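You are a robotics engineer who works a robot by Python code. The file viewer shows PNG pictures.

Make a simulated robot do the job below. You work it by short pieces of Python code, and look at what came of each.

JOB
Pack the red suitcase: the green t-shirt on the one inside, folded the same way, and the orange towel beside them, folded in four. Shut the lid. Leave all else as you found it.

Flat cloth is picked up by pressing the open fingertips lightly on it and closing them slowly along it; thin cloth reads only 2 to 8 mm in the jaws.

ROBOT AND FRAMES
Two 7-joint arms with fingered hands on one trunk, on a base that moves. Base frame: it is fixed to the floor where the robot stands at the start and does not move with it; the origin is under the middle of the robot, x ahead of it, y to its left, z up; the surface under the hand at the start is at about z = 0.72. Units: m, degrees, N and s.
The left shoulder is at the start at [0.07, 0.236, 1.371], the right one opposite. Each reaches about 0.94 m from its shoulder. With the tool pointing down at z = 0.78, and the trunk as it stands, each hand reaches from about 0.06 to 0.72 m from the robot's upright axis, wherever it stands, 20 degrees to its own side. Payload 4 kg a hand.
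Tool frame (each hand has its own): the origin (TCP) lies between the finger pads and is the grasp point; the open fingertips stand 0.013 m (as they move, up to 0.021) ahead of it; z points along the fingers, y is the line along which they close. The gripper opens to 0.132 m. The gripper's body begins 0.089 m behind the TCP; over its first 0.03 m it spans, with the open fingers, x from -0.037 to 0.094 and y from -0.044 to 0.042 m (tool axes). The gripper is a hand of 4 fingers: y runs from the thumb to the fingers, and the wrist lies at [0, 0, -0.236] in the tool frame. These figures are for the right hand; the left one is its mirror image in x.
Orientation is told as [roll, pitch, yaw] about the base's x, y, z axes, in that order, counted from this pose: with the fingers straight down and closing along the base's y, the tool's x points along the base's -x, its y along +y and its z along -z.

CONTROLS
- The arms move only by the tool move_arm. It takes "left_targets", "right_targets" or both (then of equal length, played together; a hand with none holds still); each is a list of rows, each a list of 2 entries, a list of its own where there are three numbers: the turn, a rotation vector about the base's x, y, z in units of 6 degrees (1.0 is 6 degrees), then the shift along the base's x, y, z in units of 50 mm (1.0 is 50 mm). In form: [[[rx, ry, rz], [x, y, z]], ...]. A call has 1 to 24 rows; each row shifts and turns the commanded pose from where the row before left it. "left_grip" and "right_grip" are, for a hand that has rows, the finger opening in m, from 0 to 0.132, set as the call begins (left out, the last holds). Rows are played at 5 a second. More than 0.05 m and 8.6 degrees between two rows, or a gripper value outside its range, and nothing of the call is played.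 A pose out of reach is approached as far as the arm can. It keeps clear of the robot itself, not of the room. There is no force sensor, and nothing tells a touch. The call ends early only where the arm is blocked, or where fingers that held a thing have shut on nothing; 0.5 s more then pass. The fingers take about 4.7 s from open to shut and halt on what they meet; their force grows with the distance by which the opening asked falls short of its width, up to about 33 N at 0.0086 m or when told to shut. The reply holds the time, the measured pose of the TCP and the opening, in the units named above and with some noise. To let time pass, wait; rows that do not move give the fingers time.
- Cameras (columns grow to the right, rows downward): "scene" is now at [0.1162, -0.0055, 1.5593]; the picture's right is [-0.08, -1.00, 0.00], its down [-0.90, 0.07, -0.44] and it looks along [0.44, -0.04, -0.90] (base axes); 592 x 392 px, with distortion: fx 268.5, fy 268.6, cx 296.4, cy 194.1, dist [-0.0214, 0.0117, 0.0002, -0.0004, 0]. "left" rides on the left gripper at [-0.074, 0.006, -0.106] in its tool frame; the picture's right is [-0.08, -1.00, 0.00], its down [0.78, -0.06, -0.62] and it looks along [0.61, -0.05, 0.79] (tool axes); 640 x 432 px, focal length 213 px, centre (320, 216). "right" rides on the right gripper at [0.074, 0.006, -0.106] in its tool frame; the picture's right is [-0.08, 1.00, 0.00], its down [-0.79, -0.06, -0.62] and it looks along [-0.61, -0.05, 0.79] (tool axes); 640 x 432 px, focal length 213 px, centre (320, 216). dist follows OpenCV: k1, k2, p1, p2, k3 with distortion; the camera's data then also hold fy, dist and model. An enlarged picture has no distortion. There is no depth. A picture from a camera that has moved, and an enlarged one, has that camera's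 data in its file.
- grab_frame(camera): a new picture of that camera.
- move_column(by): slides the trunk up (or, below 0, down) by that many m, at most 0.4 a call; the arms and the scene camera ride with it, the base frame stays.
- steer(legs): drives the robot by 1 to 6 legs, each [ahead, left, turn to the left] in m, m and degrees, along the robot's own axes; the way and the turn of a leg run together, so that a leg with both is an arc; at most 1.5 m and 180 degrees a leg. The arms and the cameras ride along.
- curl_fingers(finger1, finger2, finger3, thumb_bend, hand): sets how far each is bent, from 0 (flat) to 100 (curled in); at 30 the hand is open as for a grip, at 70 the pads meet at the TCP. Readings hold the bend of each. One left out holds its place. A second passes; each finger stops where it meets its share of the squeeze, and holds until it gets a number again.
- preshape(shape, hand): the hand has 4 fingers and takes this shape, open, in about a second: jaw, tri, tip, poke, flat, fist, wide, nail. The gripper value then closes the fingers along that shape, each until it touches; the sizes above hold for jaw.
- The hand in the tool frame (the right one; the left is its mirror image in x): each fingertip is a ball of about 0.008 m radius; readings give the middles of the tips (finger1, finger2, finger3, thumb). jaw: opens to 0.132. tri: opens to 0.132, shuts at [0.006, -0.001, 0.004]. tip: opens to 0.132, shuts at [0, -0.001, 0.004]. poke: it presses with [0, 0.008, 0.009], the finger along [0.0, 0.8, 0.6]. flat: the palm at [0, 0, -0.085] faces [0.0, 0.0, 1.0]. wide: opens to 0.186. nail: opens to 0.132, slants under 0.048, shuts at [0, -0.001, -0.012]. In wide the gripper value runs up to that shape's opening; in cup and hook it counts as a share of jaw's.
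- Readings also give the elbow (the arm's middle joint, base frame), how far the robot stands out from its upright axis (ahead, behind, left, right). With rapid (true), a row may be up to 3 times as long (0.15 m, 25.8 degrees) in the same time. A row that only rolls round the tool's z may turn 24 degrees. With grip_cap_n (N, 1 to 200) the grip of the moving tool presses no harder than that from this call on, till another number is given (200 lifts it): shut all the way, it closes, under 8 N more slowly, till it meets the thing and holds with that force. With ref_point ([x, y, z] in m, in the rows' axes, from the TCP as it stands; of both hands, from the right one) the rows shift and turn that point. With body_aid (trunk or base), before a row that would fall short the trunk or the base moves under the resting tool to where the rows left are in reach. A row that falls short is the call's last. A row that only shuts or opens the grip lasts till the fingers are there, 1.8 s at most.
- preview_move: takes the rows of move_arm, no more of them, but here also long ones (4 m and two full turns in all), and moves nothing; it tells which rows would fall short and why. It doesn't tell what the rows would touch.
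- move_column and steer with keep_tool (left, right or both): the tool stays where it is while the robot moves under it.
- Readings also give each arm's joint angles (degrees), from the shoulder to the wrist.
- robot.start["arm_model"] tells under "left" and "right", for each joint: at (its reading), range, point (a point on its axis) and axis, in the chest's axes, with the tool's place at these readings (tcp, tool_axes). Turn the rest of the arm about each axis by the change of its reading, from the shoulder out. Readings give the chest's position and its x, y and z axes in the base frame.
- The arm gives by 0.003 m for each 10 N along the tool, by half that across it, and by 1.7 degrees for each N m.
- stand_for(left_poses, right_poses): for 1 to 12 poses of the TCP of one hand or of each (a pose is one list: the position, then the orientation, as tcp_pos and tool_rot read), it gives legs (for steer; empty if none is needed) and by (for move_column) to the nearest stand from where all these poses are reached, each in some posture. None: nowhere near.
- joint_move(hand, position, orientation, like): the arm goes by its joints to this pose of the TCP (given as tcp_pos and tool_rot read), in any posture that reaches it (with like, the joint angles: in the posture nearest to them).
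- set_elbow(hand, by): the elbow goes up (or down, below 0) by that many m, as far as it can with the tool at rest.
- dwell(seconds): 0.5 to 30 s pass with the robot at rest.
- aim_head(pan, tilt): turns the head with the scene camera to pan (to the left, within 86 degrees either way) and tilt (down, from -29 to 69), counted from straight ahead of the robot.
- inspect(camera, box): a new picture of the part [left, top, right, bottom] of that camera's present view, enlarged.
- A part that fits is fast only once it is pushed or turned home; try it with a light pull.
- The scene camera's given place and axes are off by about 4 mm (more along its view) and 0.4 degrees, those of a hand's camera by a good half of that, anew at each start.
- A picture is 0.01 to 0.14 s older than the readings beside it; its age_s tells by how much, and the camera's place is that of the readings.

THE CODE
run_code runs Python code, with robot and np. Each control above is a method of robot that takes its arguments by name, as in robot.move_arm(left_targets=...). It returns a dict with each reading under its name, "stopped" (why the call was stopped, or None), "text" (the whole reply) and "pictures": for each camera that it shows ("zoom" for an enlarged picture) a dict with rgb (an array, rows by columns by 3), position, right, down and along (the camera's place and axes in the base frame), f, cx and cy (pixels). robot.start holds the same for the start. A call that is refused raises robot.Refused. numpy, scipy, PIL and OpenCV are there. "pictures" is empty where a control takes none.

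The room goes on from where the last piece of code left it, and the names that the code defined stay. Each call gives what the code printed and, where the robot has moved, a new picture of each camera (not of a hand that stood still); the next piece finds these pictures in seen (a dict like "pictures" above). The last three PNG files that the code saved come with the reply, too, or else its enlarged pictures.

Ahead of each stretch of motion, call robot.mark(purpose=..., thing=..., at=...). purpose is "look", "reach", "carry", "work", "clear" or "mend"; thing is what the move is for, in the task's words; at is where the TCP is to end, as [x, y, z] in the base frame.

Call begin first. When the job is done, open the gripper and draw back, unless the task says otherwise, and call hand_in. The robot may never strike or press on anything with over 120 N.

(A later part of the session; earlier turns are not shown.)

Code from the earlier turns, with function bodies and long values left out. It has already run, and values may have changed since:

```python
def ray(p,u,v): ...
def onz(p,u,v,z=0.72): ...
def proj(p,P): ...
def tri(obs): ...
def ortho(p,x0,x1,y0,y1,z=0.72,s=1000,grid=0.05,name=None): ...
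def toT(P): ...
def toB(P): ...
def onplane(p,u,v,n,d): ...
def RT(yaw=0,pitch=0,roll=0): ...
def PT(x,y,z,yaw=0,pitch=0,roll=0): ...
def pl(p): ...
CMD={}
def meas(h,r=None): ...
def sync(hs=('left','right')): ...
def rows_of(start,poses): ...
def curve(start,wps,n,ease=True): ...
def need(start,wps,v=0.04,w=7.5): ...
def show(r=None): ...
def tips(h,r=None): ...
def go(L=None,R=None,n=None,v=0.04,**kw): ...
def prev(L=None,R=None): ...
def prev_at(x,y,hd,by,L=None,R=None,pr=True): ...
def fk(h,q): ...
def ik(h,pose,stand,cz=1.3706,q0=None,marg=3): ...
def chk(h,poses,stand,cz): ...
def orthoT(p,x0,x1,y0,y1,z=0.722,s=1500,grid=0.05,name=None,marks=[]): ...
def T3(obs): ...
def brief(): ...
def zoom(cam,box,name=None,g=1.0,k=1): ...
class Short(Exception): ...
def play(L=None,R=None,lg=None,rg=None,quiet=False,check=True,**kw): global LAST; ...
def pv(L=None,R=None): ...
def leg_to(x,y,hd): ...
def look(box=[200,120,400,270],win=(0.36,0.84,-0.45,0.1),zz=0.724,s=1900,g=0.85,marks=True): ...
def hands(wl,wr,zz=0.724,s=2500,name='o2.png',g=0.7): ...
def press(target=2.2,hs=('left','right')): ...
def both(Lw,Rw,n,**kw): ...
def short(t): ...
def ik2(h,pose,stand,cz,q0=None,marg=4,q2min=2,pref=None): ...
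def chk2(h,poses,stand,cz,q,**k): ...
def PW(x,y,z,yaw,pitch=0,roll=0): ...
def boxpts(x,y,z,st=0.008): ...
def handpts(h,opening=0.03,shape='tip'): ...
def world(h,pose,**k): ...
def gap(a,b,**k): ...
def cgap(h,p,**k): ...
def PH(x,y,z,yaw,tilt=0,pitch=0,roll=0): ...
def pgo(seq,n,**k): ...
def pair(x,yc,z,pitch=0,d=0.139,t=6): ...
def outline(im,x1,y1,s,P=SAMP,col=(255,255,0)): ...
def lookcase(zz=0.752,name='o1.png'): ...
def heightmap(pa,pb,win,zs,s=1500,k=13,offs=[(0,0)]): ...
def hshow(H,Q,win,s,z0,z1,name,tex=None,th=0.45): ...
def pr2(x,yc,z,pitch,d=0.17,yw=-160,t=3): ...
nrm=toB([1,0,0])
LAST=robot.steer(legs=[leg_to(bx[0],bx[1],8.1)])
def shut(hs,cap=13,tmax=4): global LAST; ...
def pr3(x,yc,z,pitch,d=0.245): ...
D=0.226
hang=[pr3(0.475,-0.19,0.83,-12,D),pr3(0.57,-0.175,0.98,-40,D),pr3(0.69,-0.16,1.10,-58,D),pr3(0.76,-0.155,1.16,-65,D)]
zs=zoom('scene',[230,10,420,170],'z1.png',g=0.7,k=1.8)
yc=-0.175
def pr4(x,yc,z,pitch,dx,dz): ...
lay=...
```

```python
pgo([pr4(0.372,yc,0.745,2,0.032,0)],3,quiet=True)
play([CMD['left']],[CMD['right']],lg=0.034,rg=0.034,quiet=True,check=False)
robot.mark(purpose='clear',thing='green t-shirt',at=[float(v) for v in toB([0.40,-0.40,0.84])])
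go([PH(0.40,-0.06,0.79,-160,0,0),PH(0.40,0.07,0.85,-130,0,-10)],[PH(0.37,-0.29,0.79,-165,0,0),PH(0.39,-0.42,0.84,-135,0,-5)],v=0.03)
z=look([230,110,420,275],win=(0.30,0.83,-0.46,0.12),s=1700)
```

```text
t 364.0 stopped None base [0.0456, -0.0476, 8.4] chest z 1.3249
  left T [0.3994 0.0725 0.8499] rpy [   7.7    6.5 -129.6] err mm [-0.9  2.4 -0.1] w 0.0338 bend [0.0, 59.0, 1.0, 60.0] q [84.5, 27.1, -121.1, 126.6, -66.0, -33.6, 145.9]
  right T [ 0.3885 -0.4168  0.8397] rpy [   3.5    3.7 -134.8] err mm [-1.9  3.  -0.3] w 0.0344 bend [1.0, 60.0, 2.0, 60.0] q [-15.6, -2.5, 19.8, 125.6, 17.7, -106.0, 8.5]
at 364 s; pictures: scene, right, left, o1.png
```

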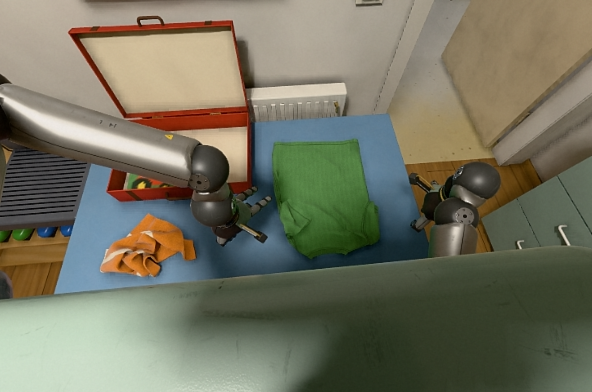

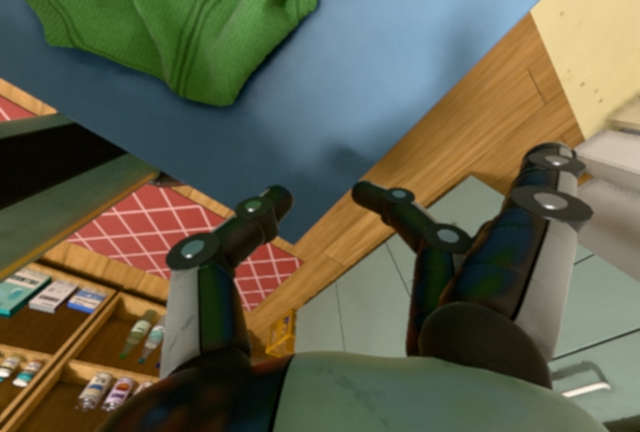

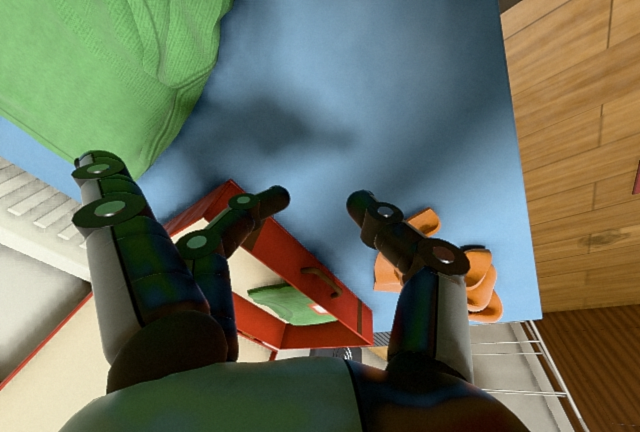

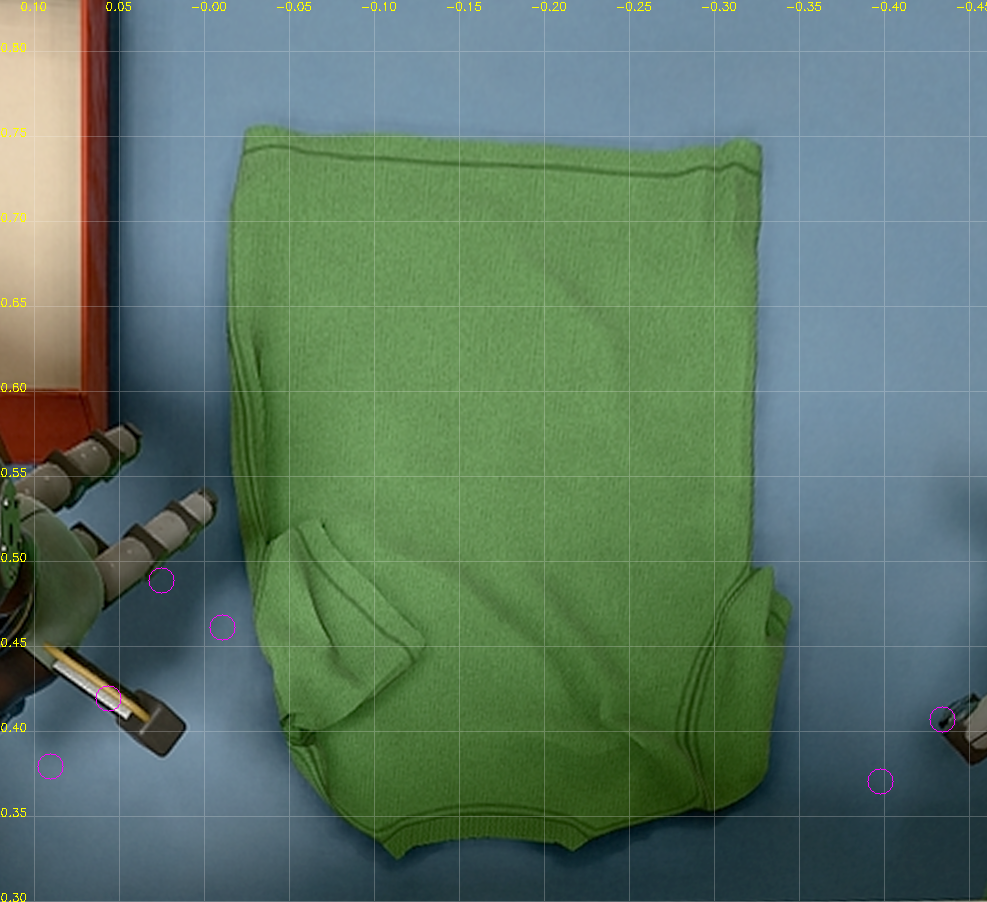

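```python
print(LAST['left_elbow'])
robot.mark(purpose='reach',thing='green t-shirt',at=[float(v) for v in toB([0.46,-0.10,0.76])])
LAST=robot.set_elbow(hand='left',by=-0.3); show(); print(LAST['left_elbow'])
zs=zoom('scene',[268,190,330,250],'z1.png',g=0.7,k=1.8)
zs2=zoom('scene',[335,190,395,255],'z2.png',g=0.7,k=1.8)
```

```text
[0.38, 0.3749, 1.2778]
t 365.2 stopped None base [0.0456, -0.0476, 8.4] chest z 1.3249
  left T [0.3994 0.0718 0.8501] rpy [   7.6    6.5 -129.7] err mm [-0.8  1.7  0.1] w 0.0338 bend [0.0, 59.0, 1.0, 60.0] q [66.2, 33.3, -99.1, 125.0, -83.6, -39.1, 141.5]
  right T [ 0.3877 -0.4177  0.8397] rpy [   3.6    3.5 -134.7] err mm [-2.6  2.  -0.3] w 0.0344 bend [1.0, 60.0, 2.0, 60.0] q [-15.7, -2.3, 19.7, 125.7, 17.6, -105.9, 8.8]
[0.336, 0.4001, 1.197]
at 365 s; pictures: scene, z1.png, z2.png
```

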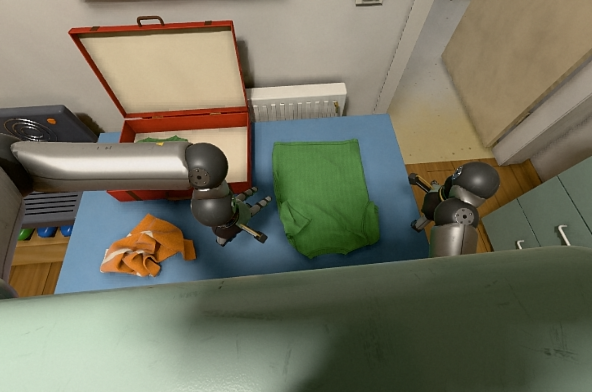

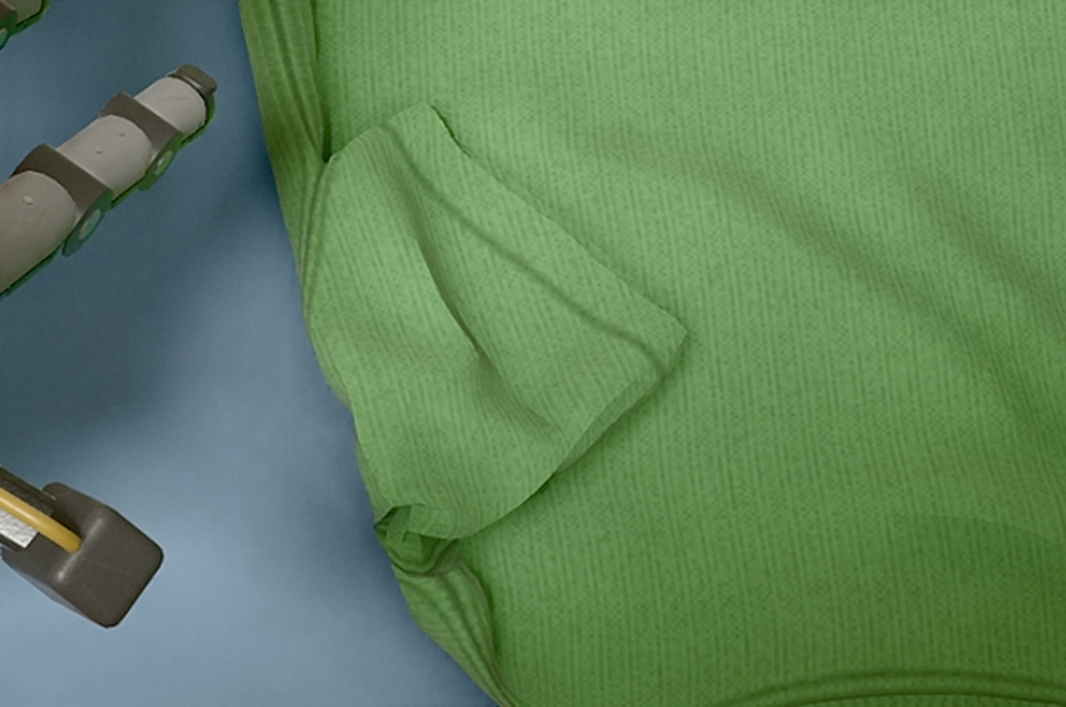

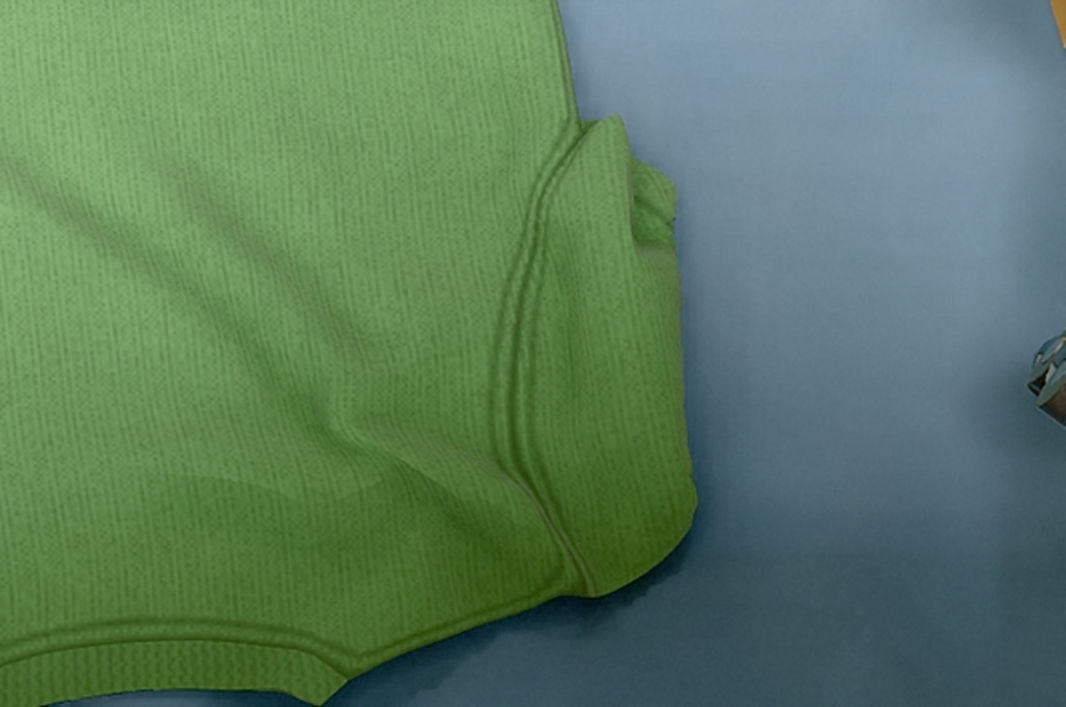

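```python
def pose_args(p):
    e=p[1].as_euler('xyz',degrees=True); return [float(v) for v in p[0]],[float(v) for v in e]
print(pose_args(meas('left')),LAST['left_tcp_pos'] if 'left_tcp_pos' in LAST else [k for k in LAST if 'left' in k])
print(pv([PH(0.42,0.06,0.95,-125,0,-15)]))
```

```text
([0.3853, 0.1274, 0.8501], [7.599999999999992, 6.49999999999999, -121.6]) [0.3853, 0.1274, 0.8501]
every row is in reach
at 365 s; pictures: scene
```

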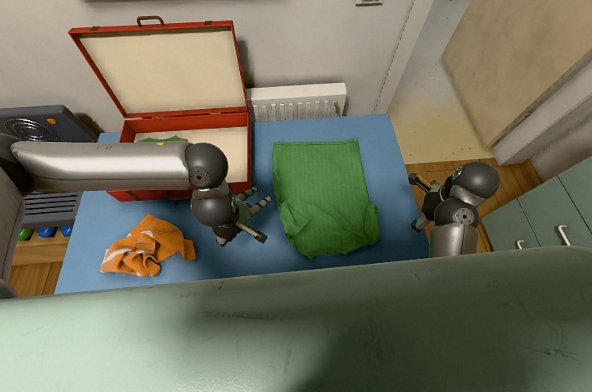

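```python
robot.mark(purpose='reach',thing='green t-shirt',at=[float(v) for v in toB([0.722,-0.032,0.735])])
go([PH(0.43,0.06,0.95,-122,0,-15)],None,n=4,quiet=True)
tg=PH(0.68,-0.02,0.93,-90,0,-15); p,e=pose_args(tg)
LAST=robot.joint_move(hand='left',position=p,orientation=e,like=[28,-5,-25,82,3,-95,22]); sync(['left']); show(); print(LAST['left_elbow'])
```

```text
t 371.0 stopped None base [0.0456, -0.0477, 8.4] chest z 1.3251
  left T [ 0.6804 -0.0205  0.9294] rpy [ 14.9   0.1 -89.9] err mm [0. 0. 0.] w 0.0338 bend [0.0, 59.0, 1.0, 60.0] q [30.8, -6.5, -25.4, 83.1, 5.7, -100.2, 20.4]
  right T [ 0.3882 -0.4182  0.8395] rpy [   3.6    3.5 -134.7] err mm [-2.1  1.6 -0.5] w 0.0344 bend [1.0, 60.0, 2.0, 60.0] q [-15.7, -2.6, 19.9, 125.7, 17.0, -105.8, 9.1]
[0.2888, 0.1729, 1.0441]
at 371 s; pictures: scene, left
```

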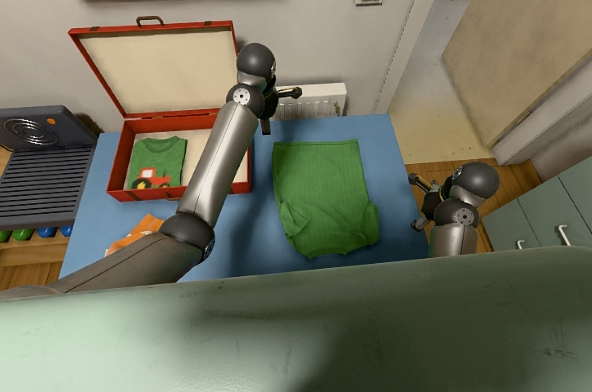

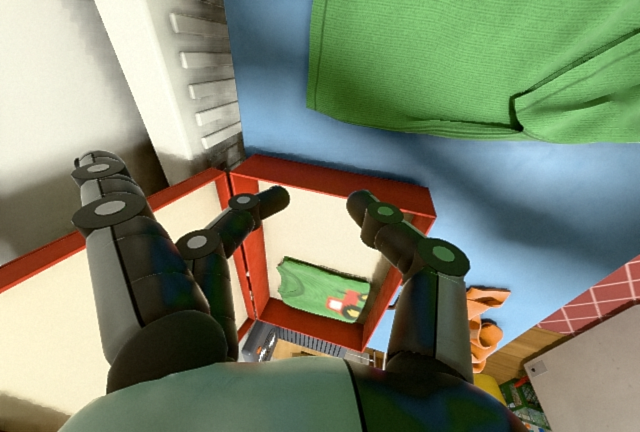

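```python
pL=PH(0.712,-0.031,0.7355,-90,-12,0,1.5); eL=PH(0.712,-0.118,0.745,-90,0,-12); mL=PH(0.712,-0.07,0.78,-90,-5,-8)
pR=PH(0.462,-0.074,0.741,-157,8,0,1.5); eR=PH(0.458,-0.165,0.748,-157,0,0,1.5); mR=PH(0.46,-0.11,0.765,-157,4,0,1.5)
bx0,by0,bh0=LAST['robot x, y, heading']
for by in (0,-0.04,-0.07):
    prev_at(bx0,by0,bh0,by,[PH(0.70,-0.028,0.80,-90,-10,-5),pL,mL,eL],[PH(0.44,-0.2,0.82,-150,5),pR,mR,eR])
print(cgap('left',pL,opening=0.04,shape='tip'),gap(pL,pR,opening=0.04,shape='tip'),gap(eL,eR,opening=0.01,shape='tip'))
```

```text
(0.046, -0.048, 8.4, 0) left hand would fall short: row 4 (row 4: the arm would meet the robot's body; short by 0.027 m and 3.0 degrees; the last pose is in reach with the trunk moved by -0.15 m
(0.046, -0.048, 8.4, -0.04) every row is in reach
(0.046, -0.048, 8.4, -0.07) every row is in reach
0.035527998181134356 0.12163287780077335 0.08723445772846153
at 371 s; pictures: scene
```

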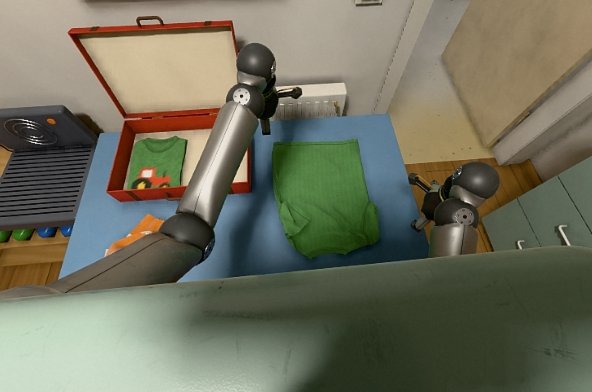

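```python
LAST=robot.move_column(by=-0.06); sync()
hL=PH(0.711,-0.029,0.768,-90,-12,0,1.5); hR=PH(0.461,-0.076,0.775,-157,8,0,1.5)
go([PH(0.70,-0.025,0.82,-90,-8,-6,1),hL],[PH(0.41,-0.33,0.815,-142,2,-3),PH(0.45,-0.15,0.81,-153,6,0,1),hR],lg=0.038,rg=0.04,v=0.035)
hands((0.71,-0.05),(0.46,-0.08),zz=0.727,s=2800)
```

```text
t 375.6 stopped None base [0.0456, -0.0476, 8.4] chest z 1.2642
  left T [ 0.7104 -0.0276  0.7668] rpy [  1.7 -12.1 -90.1] err mm [-0.8  1.3 -1.2] w 0.0373 bend [0.0, 58.0, 1.0, 59.0] q [39.5, -15.5, -0.4, 50.2, 0.3, -86.9, 9.5]
  right T [ 0.4609 -0.0758  0.774 ] rpy [   1.5    8.1 -157.1] err mm [-0.1  0.2 -1. ] w 0.04 bend [1.0, 58.0, 2.0, 58.0] q [3.5, 5.9, -40.5, 110.6, 12.5, -102.3, 96.2]
at 376 s; pictures: scene, right, left, o2.png
```

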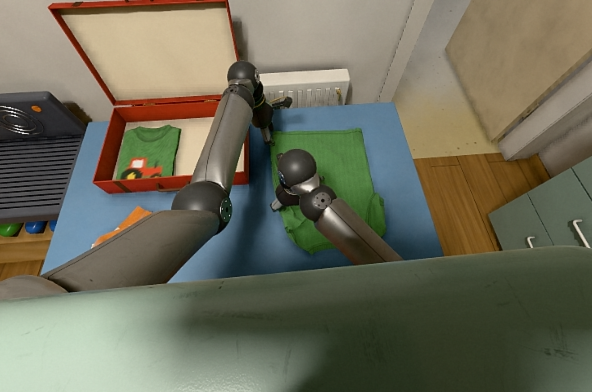

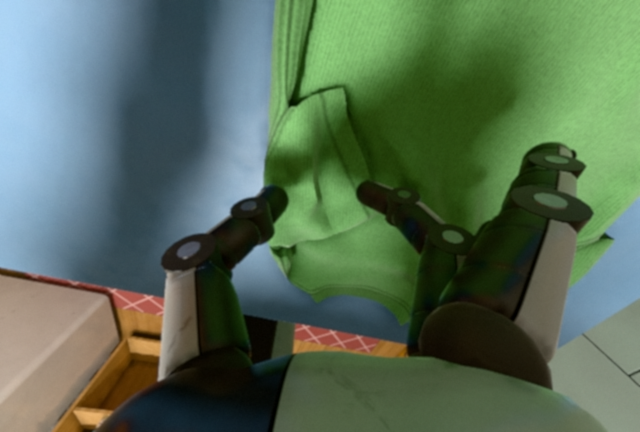

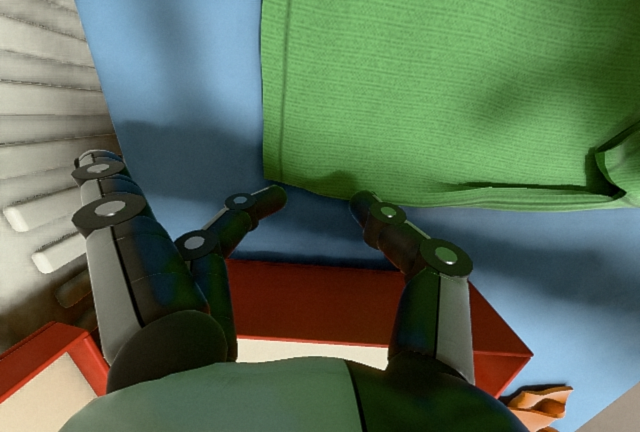

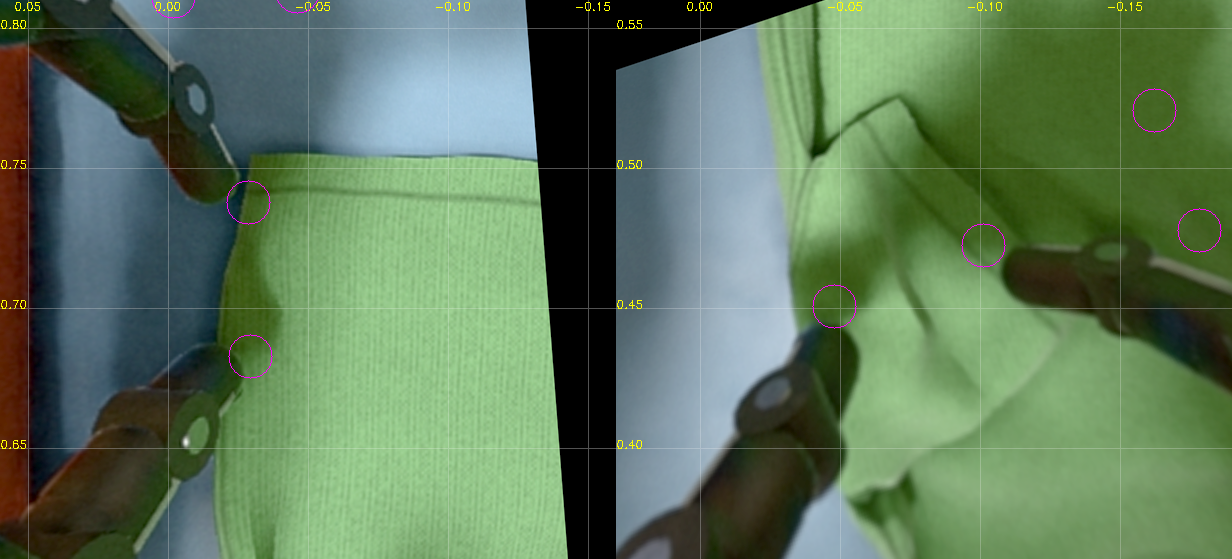

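```python
robot.mark(purpose='work',thing='green t-shirt',at=[float(v) for v in eL[0]])
pL=PH(0.713,-0.037,0.7355,-90,-12,0,1.5); pR=PH(0.459,-0.079,0.7415,-157,8,0,1.5)
go([pL],[pR],n=4,quiet=True); brief()
press(2.2,hs=('left',))
shut(['left','right'],cap=12); show()
```

```text
377.5  | l cmd z 0.7355 dz 2.9 tipz [-12.4   4.7 -12.5   3.3] tipy [103.3  27.  101.6 -28.9] w 0.0385 | r cmd z 0.7415 dz -1.0 tipz [-12.5   4.4 -10.6   4.5] tipy [103.2  27.8 101.4 -29.8] w 0.0401
380.4  | l cmd z 0.7355 dz 3.0 tipz [-1.4  5.6 -1.9  2.9] tipy [ 89.8   2.9  90.1 -15.2] w 0.0000 | r cmd z 0.7415 dz -0.5 tipz [-1.1  6.9 -0.5  4.2] tipy [88.5  9.5 85.5 -7.9] w 0.0000
t 380.4 stopped None base [0.0456, -0.0477, 8.4] chest z 1.2642
  left T [ 0.7129 -0.0363  0.7385] rpy [  1.3 -12.1 -90.1] err mm [-0.2  0.7  3. ] w 0.0 bend [15.0, 72.0, 14.0, 67.0] q [42.7, -15.6, 0.5, 40.1, 0.3, -80.3, 9.6]
  right T [ 0.4594 -0.0791  0.741 ] rpy [   1.5    8.2 -157.2] err mm [ 0.4 -0.1 -0.5] w 0.0 bend [15.0, 69.0, 19.0, 70.0] q [1.5, 5.9, -39.7, 106.8, 12.8, -96.9, 94.9]
at 381 s; pictures: scene, right, left
```

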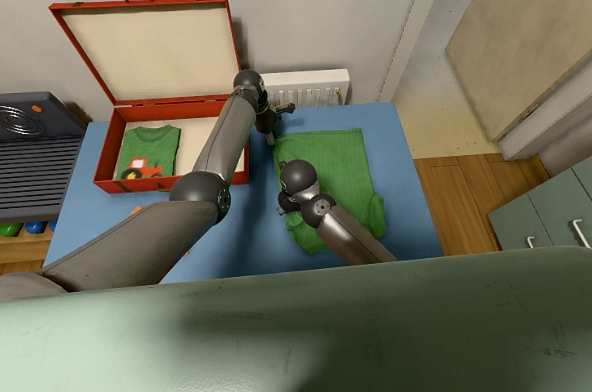

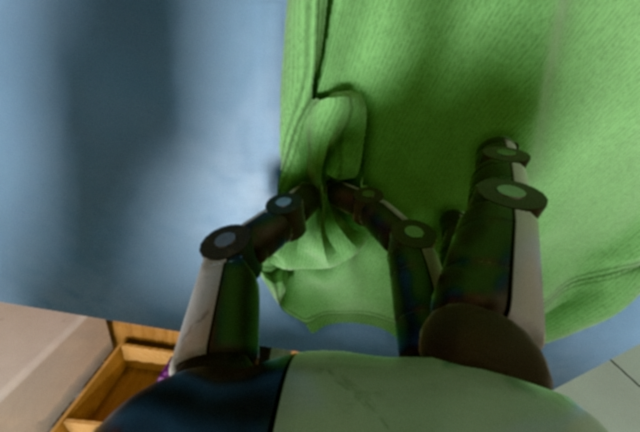

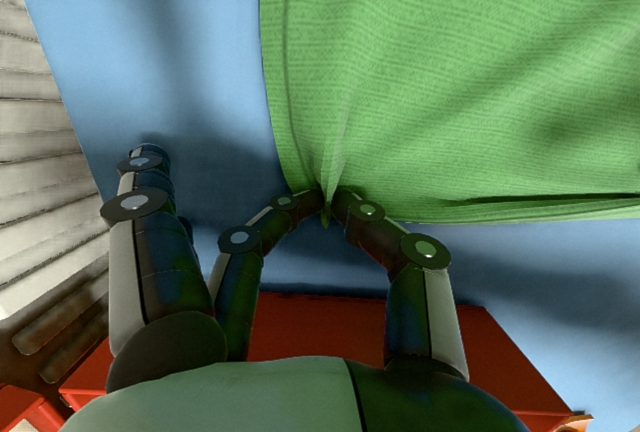

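```python
mL=PH(0.714,-0.065,0.785,-90,-6,-6); m2=PH(0.714,-0.105,0.77,-90,0,-9); eL=PH(0.714,-0.122,0.748,-90,3,-10)
mR=PH(0.459,-0.105,0.775,-157,5,0,1.5); r2=PH(0.459,-0.145,0.765,-157,2,0,1.5); eR=PH(0.459,-0.165,0.75,-157,0,0,1.5)
both([mL,m2,eL],[mR,r2,eR],11)
z=look([230,100,420,275],win=(0.30,0.83,-0.46,0.12),s=1700)
hands((0.69,-0.11),(0.46,-0.12),zz=0.73,s=2800)
```

```text
Traceback (most recent call last):
  File "code155", line 3, in <module>
    both([mL,m2,eL],[mR,r2,eR],11)
    ~~~~^^^^^^^^^^^^^^^^^^^^^^^^^^
  File "code45", line 8, in both
    return play(cv(CMD['left'],Lw) if Lw else None,cv(CMD['right'],Rw) if Rw else None,**kw)
  File "code22", line 13, in play
    if 'every row is in reach' not in t: raise Short(' | '.join(l for l in t.split('\n') if 'fingertips' not in l))
                                         ^^^^^^^^^^^^^^^^^^^^^^^^^^^^^^^^^^^^^^^^^^^^^^^^^^^^^^^^^^^^^^^^^^^^^^^^^^
Short: left hand would fall short: row 11 (row 11: the arm would meet the robot's body; short by 0.004 m and 1.0 degrees; the last pose is in reach with the trunk moved by -0.15 m; with body_aid the robot looks for a place from which the rows are in reach)
at 382 s; pictures: scene
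```

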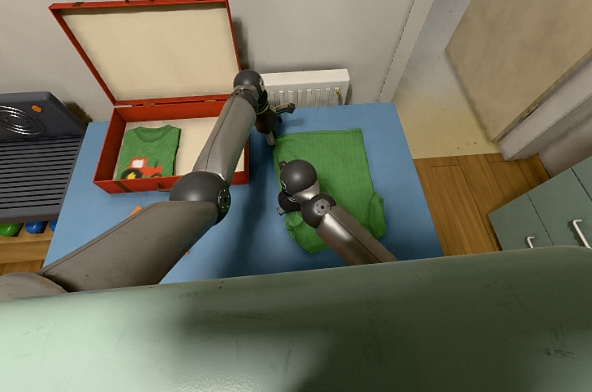

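```python
m2=PH(0.714,-0.105,0.77,-90,-3,-10); eL=PH(0.714,-0.122,0.748,-90,-2,-13)
both([mL,m2,eL],[mR,r2,eR],11)
z=look([230,100,420,275],win=(0.30,0.83,-0.46,0.12),s=1700)
hands((0.69,-0.11),(0.46,-0.12),zz=0.73,s=2800)
```

```text
t 384.6 stopped None base [0.0456, -0.0476, 8.4] chest z 1.264
  left T [ 0.7137 -0.1207  0.7479] rpy [ 13.   -2.1 -90.6] err mm [-0.5  1.3 -0.1] w 0.0 bend [25.0, 72.0, 25.0, 67.0] q [43.3, -15.8, -27.9, 40.3, -11.7, -72.4, 42.7]
  right T [ 0.4592 -0.1645  0.7496] rpy [   1.3    0.3 -157.2] err mm [ 0.1  0.5 -0.4] w 0.0 bend [18.0, 69.0, 26.0, 70.0] q [-0.8, 5.7, -26.5, 109.5, 12.2, -106.2, 82.4]
at 385 s; pictures: scene, right, left, o1.png, o2.png
```

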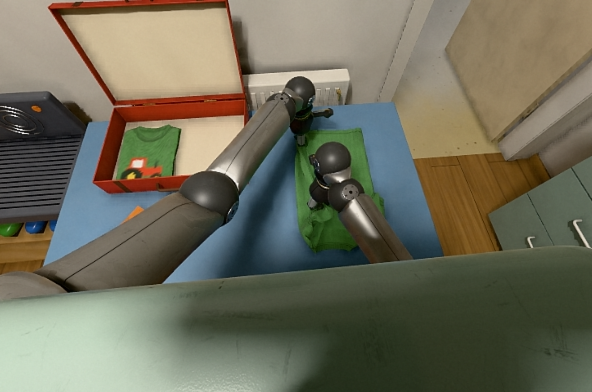

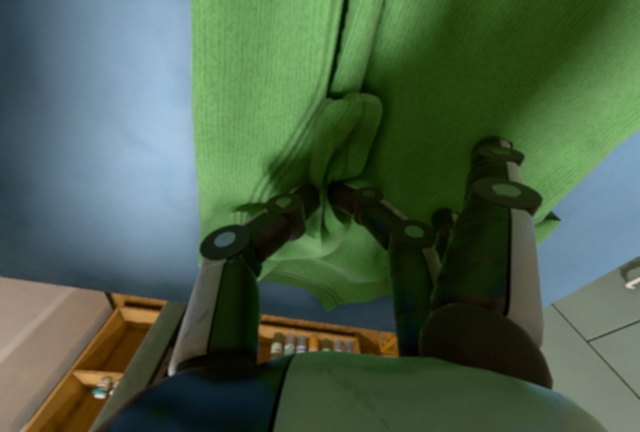

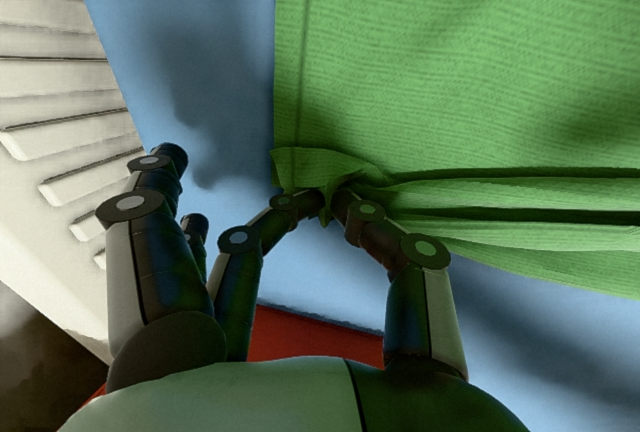

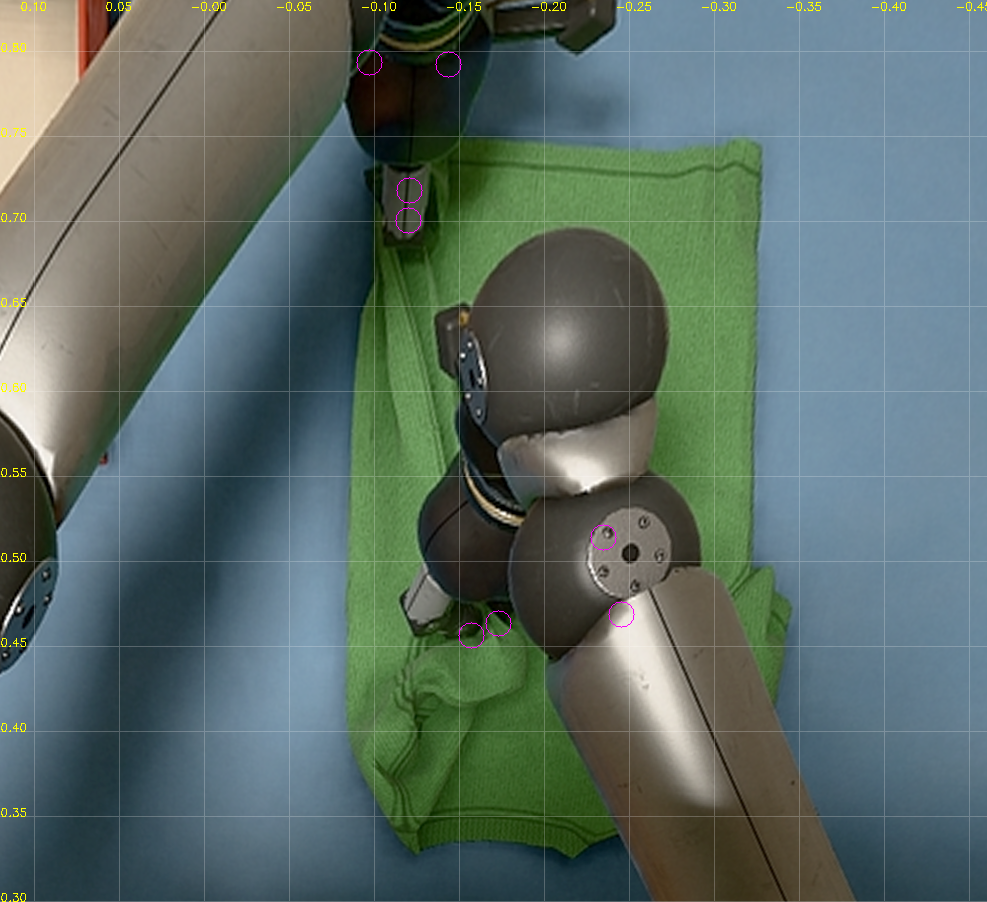

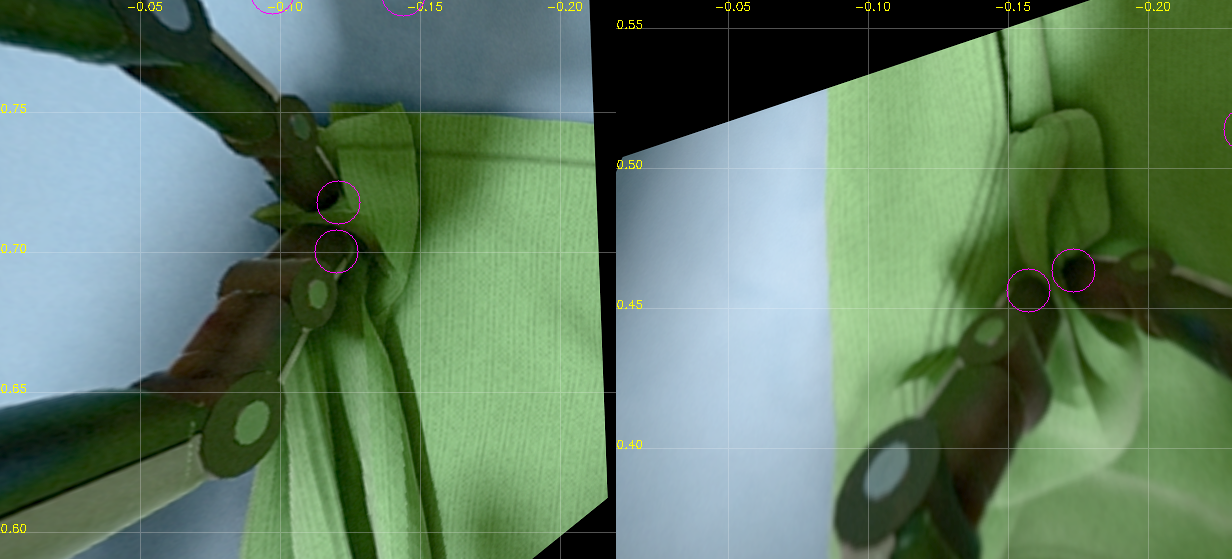

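```python
go([PH(0.716,-0.10,0.775,-90,-1,-11),PH(0.717,-0.075,0.778,-90,4,-8),PH(0.718,-0.088,0.756,-90,6,-8),PH(0.718,-0.098,0.746,-90,5,-9)],None,n=8,quiet=True)
hands((0.69,-0.11),None,zz=0.73,s=2800)
z=look([230,100,420,275],win=(0.30,0.83,-0.46,0.12),s=1700)
```

```text
at 387 s; pictures: scene, left, o2.png, o1.png
```

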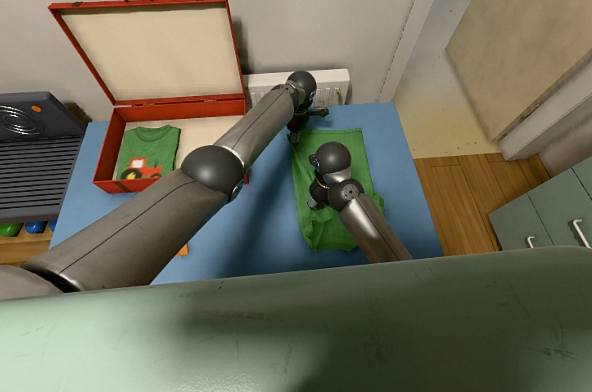

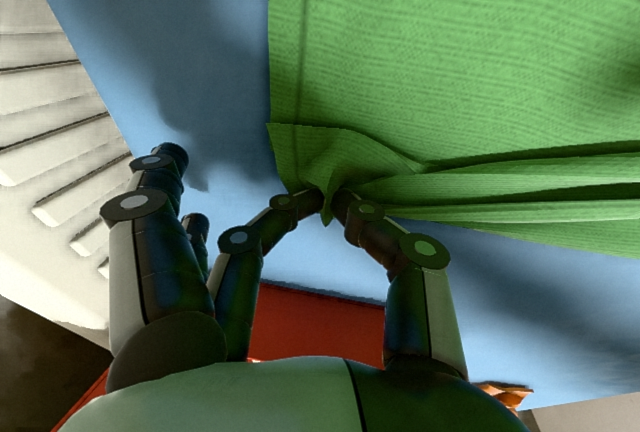

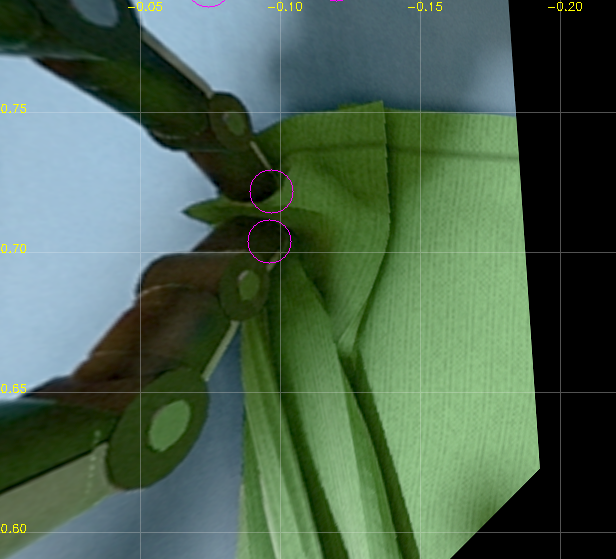

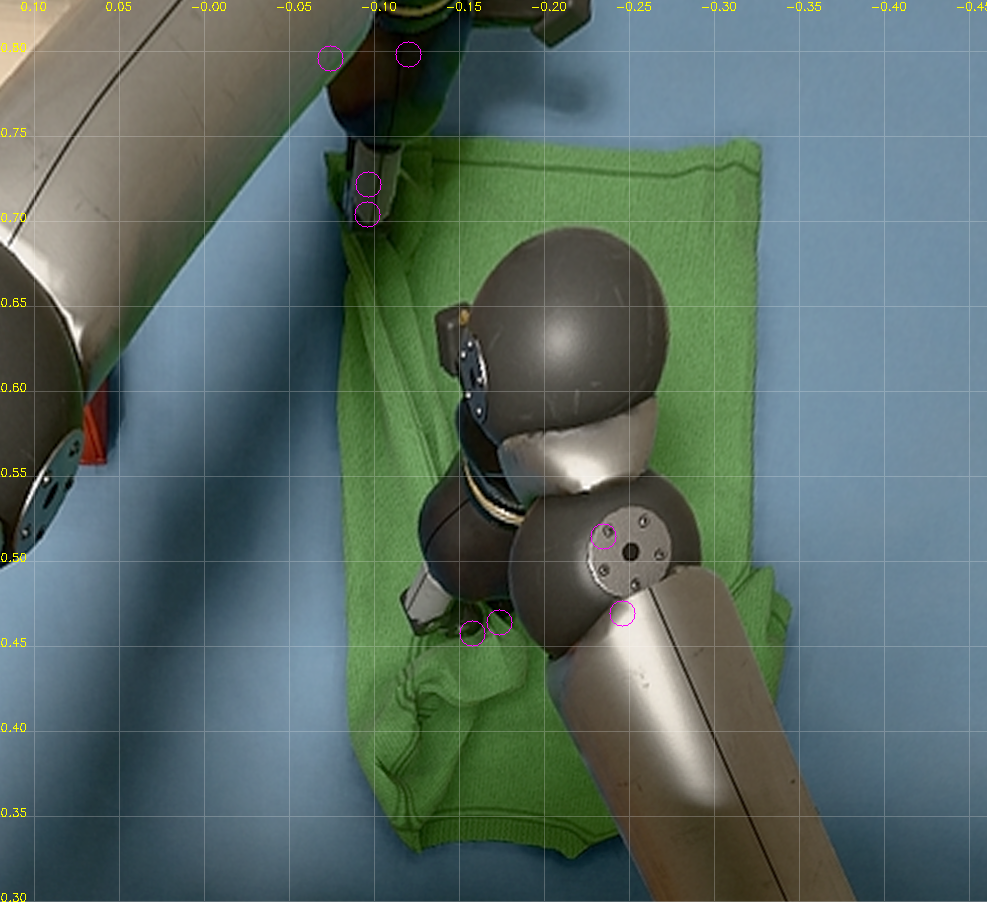

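```python
Lw=[PH(0.72,-0.105,0.7445,-90,-12,0,1.5),PH(0.72,-0.16,0.743,-90,-28,0,1.5),PH(0.72,-0.215,0.743,-90,-40,0,1.5)]
Rw=[PH(0.459,-0.17,0.747,-157,0,0,1.5),PH(0.457,-0.21,0.745,-157,0,0,1.5),PH(0.455,-0.245,0.744,-157,0,0,1.5)]
print(pv(Lw,Rw)); print([round(float(world('left',p,opening=0.02,shape='tip')[:,2].min()),4) for p in Lw],[round(gap(a,b,opening=0.02,shape='tip'),3) for a,b in zip(Lw,Rw)])
```

```text
left hand would fall short: row 2, 3 (row 2: the arm is stretched; short by 0.028 m and 8.0 degrees; the last pose is in reach with the trunk moved by
[0.7312, 0.7312, 0.7309] [np.float64(0.123), np.float64(0.128), np.float64(0.13)]
at 387 s; pictures: scene
```

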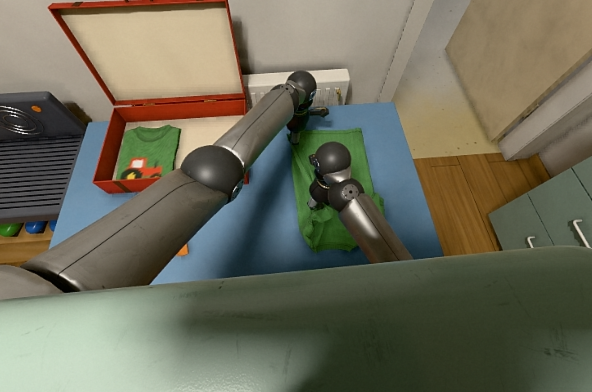

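```python
Lw=[PH(0.72,-0.105,0.7445,-80,-14,0,1.5),PH(0.72,-0.16,0.743,-62,-30,0,1.5),PH(0.72,-0.215,0.743,-50,-42,0,1.5)]
t=pv(Lw,Rw); print(t); print([round(float(world('left',p,opening=0.02,shape='tip')[:,2].min()),4) for p in Lw])
if 'every row' in t:
    play([CMD['left']],[CMD['right']],lg=0.02,rg=0.02,quiet=True,check=False)
    both(Lw,Rw,12,quiet=True); brief()
    z=look([230,100,420,275],win=(0.30,0.83,-0.46,0.12),s=1700)
    hands((0.69,-0.15),(0.46,-0.17),zz=0.73,s=2800)
```

```text
every row is in reach
[0.7314, 0.7313, 0.7299]
Traceback (most recent call last):
  File "code159", line 5, in <module>
    both(Lw,Rw,12,quiet=True); brief()
    ~~~~^^^^^^^^^^^^^^^^^^^^^
  File "code45", line 8, in both
    return play(cv(CMD['left'],Lw) if Lw else None,cv(CMD['right'],Rw) if Rw else None,**kw)
  File "code22", line 13, in play
    if 'every row is in reach' not in t: raise Short(' | '.join(l for l in t.split('\n') if 'fingertips' not in l))
                                         ^^^^^^^^^^^^^^^^^^^^^^^^^^^^^^^^^^^^^^^^^^^^^^^^^^^^^^^^^^^^^^^^^^^^^^^^^^
Short: left hand would fall short: row 12 (row 12: the arm would meet the robot's body; short by 0.009 m and 3.0 degrees; another posture of the arm reaches the last pose; with body_aid the robot looks for a place from which the rows are in reach)
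at 389 s; pictures: scene, right, left
```

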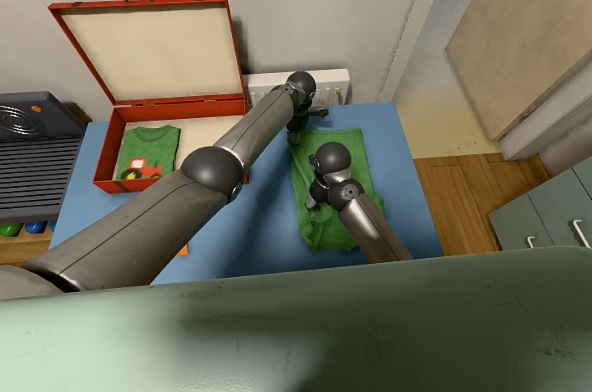

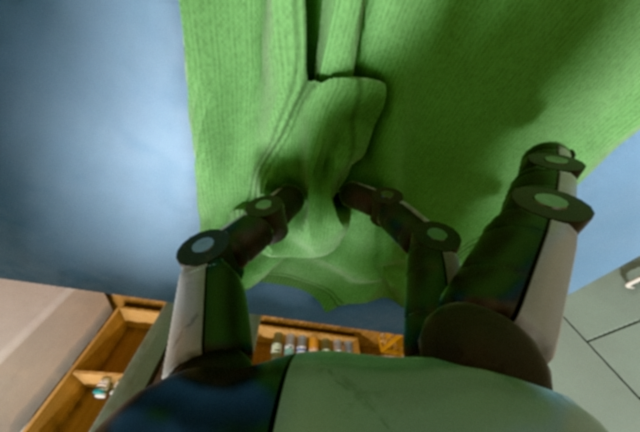

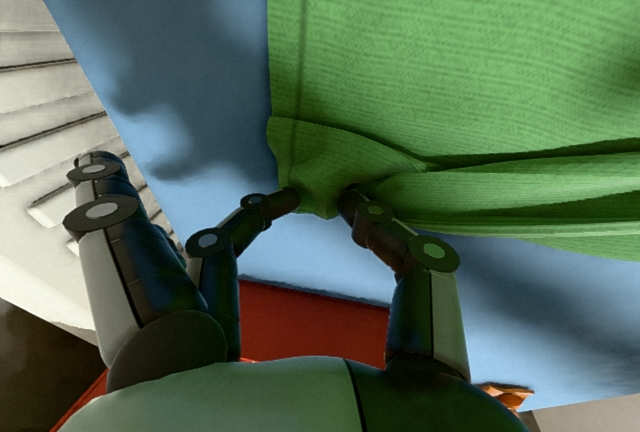

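```python
Lw=[PH(0.72,-0.105,0.7445,-80,-14,0,1.5),PH(0.72,-0.155,0.743,-62,-31,0,1.5),PH(0.72,-0.205,0.7435,-52,-45,0,1.5)]
both(Lw,Rw,12,quiet=True); brief()
z=look([230,100,420,275],win=(0.30,0.83,-0.46,0.12),s=1700)
hands((0.69,-0.15),(0.46,-0.17),zz=0.73,s=2800)
```

```text
393.0  | l cmd z 0.7435 dz -1.0 tipz [-12.2   5.1 -10.    2.8] tipy [102.9  18.4 101.5 -20.3] w 0.0211 | r cmd z 0.7440 dz -0.9 tipz [-10.8   5.   -7.5   3.2] tipy [ 99.7  12.7  97.  -14.1] w 0.0131
at 393 s; pictures: scene, right, left, o1.png, o2.png
```

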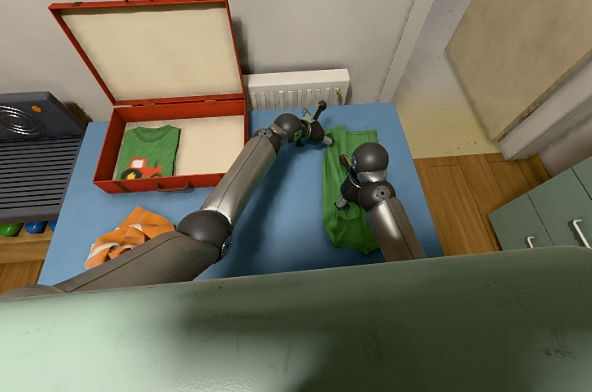

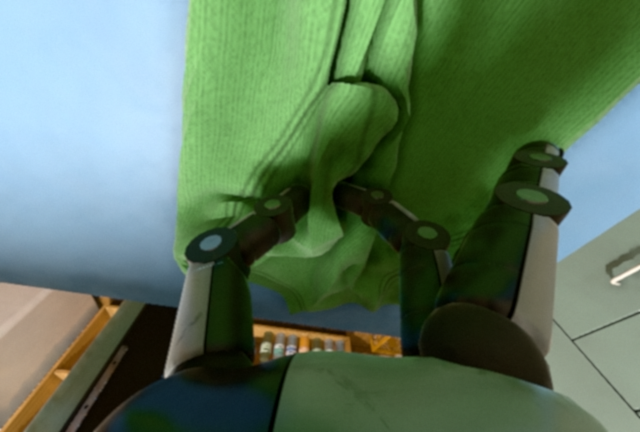

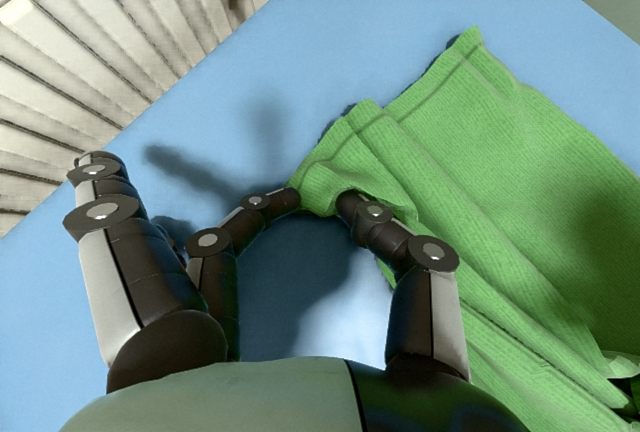

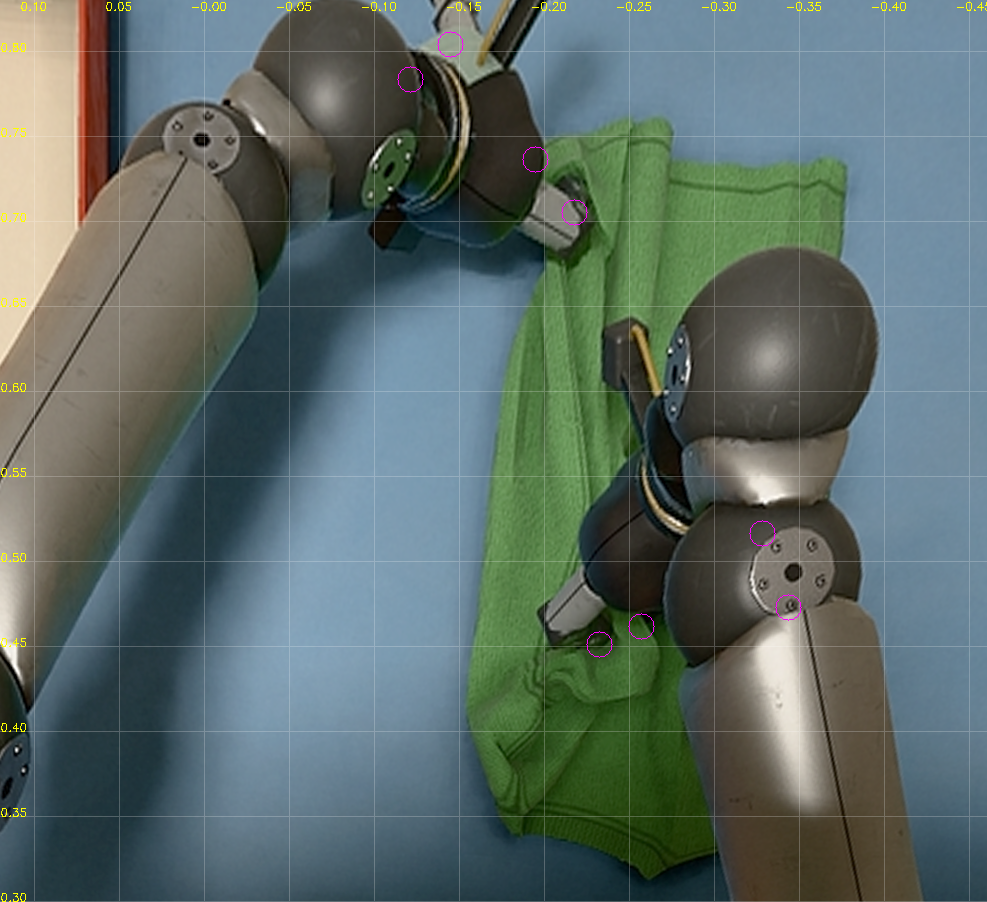

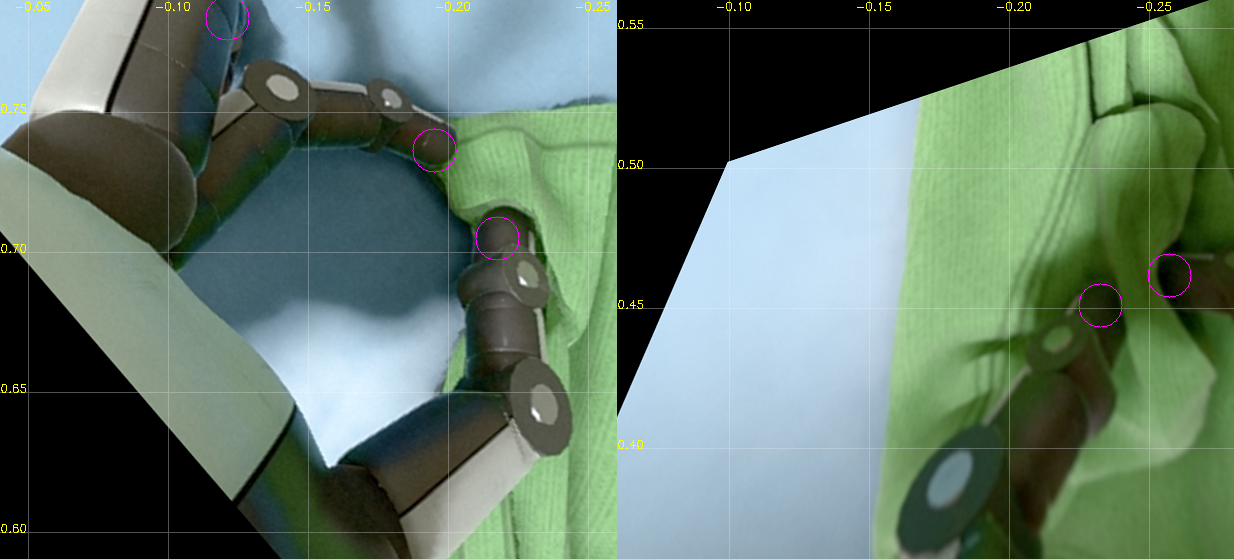

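```python
robot.mark(purpose='mend',thing='green t-shirt',at=[float(v) for v in toB([0.72,-0.04,0.75])])
shut(['left','right'],cap=12)
Lw=[PH(0.72,-0.16,0.756,-62,-32,0,1.5),PH(0.72,-0.10,0.758,-78,-18,0,1.5),PH(0.72,-0.04,0.752,-90,-10,0,1.5)]
Rw=[PH(0.456,-0.215,0.754,-157,0,0,1.5),PH(0.458,-0.18,0.756,-157,0,0,1.5),PH(0.459,-0.145,0.752,-157,0,0,1.5)]
both(Lw,Rw,12)
z=look([230,100,420,275],win=(0.30,0.83,-0.46,0.12),s=1700)
```

```text
395.3  | l cmd z 0.7435 dz -0.5 tipz [-0.8  7.1 -1.6  4.5] tipy [ 88.7   8.   89.3 -10.2] w 0.0000 | r cmd z 0.7440 dz -0.9 tipz [1.8 2.9 1.  1.8] tipy [ 83.8   8.1  84.9 -12. ] w 0.0097
t 398.2 stopped None base [0.0456, -0.0476, 8.4] chest z 1.2647
  left T [ 0.7202 -0.0389  0.7511] rpy [  1.5 -10.1 -90.2] err mm [ 0.   1.2 -0.9] w 0.0 bend [25.0, 70.0, 24.0, 70.0] q [58.3, -8.4, -17.0, 16.9, -46.3, -62.8, 60.0]
  right T [ 0.4602 -0.1448  0.7515] rpy [   1.3    0.3 -157.2] err mm [ 1.1  0.4 -0.5] w 0.0092 bend [18.0, 70.0, 19.0, 67.0] q [0.7, 5.4, -29.7, 108.3, 12.7, -106.5, 84.9]
at 398 s; pictures: scene, right, left, o1.png
```

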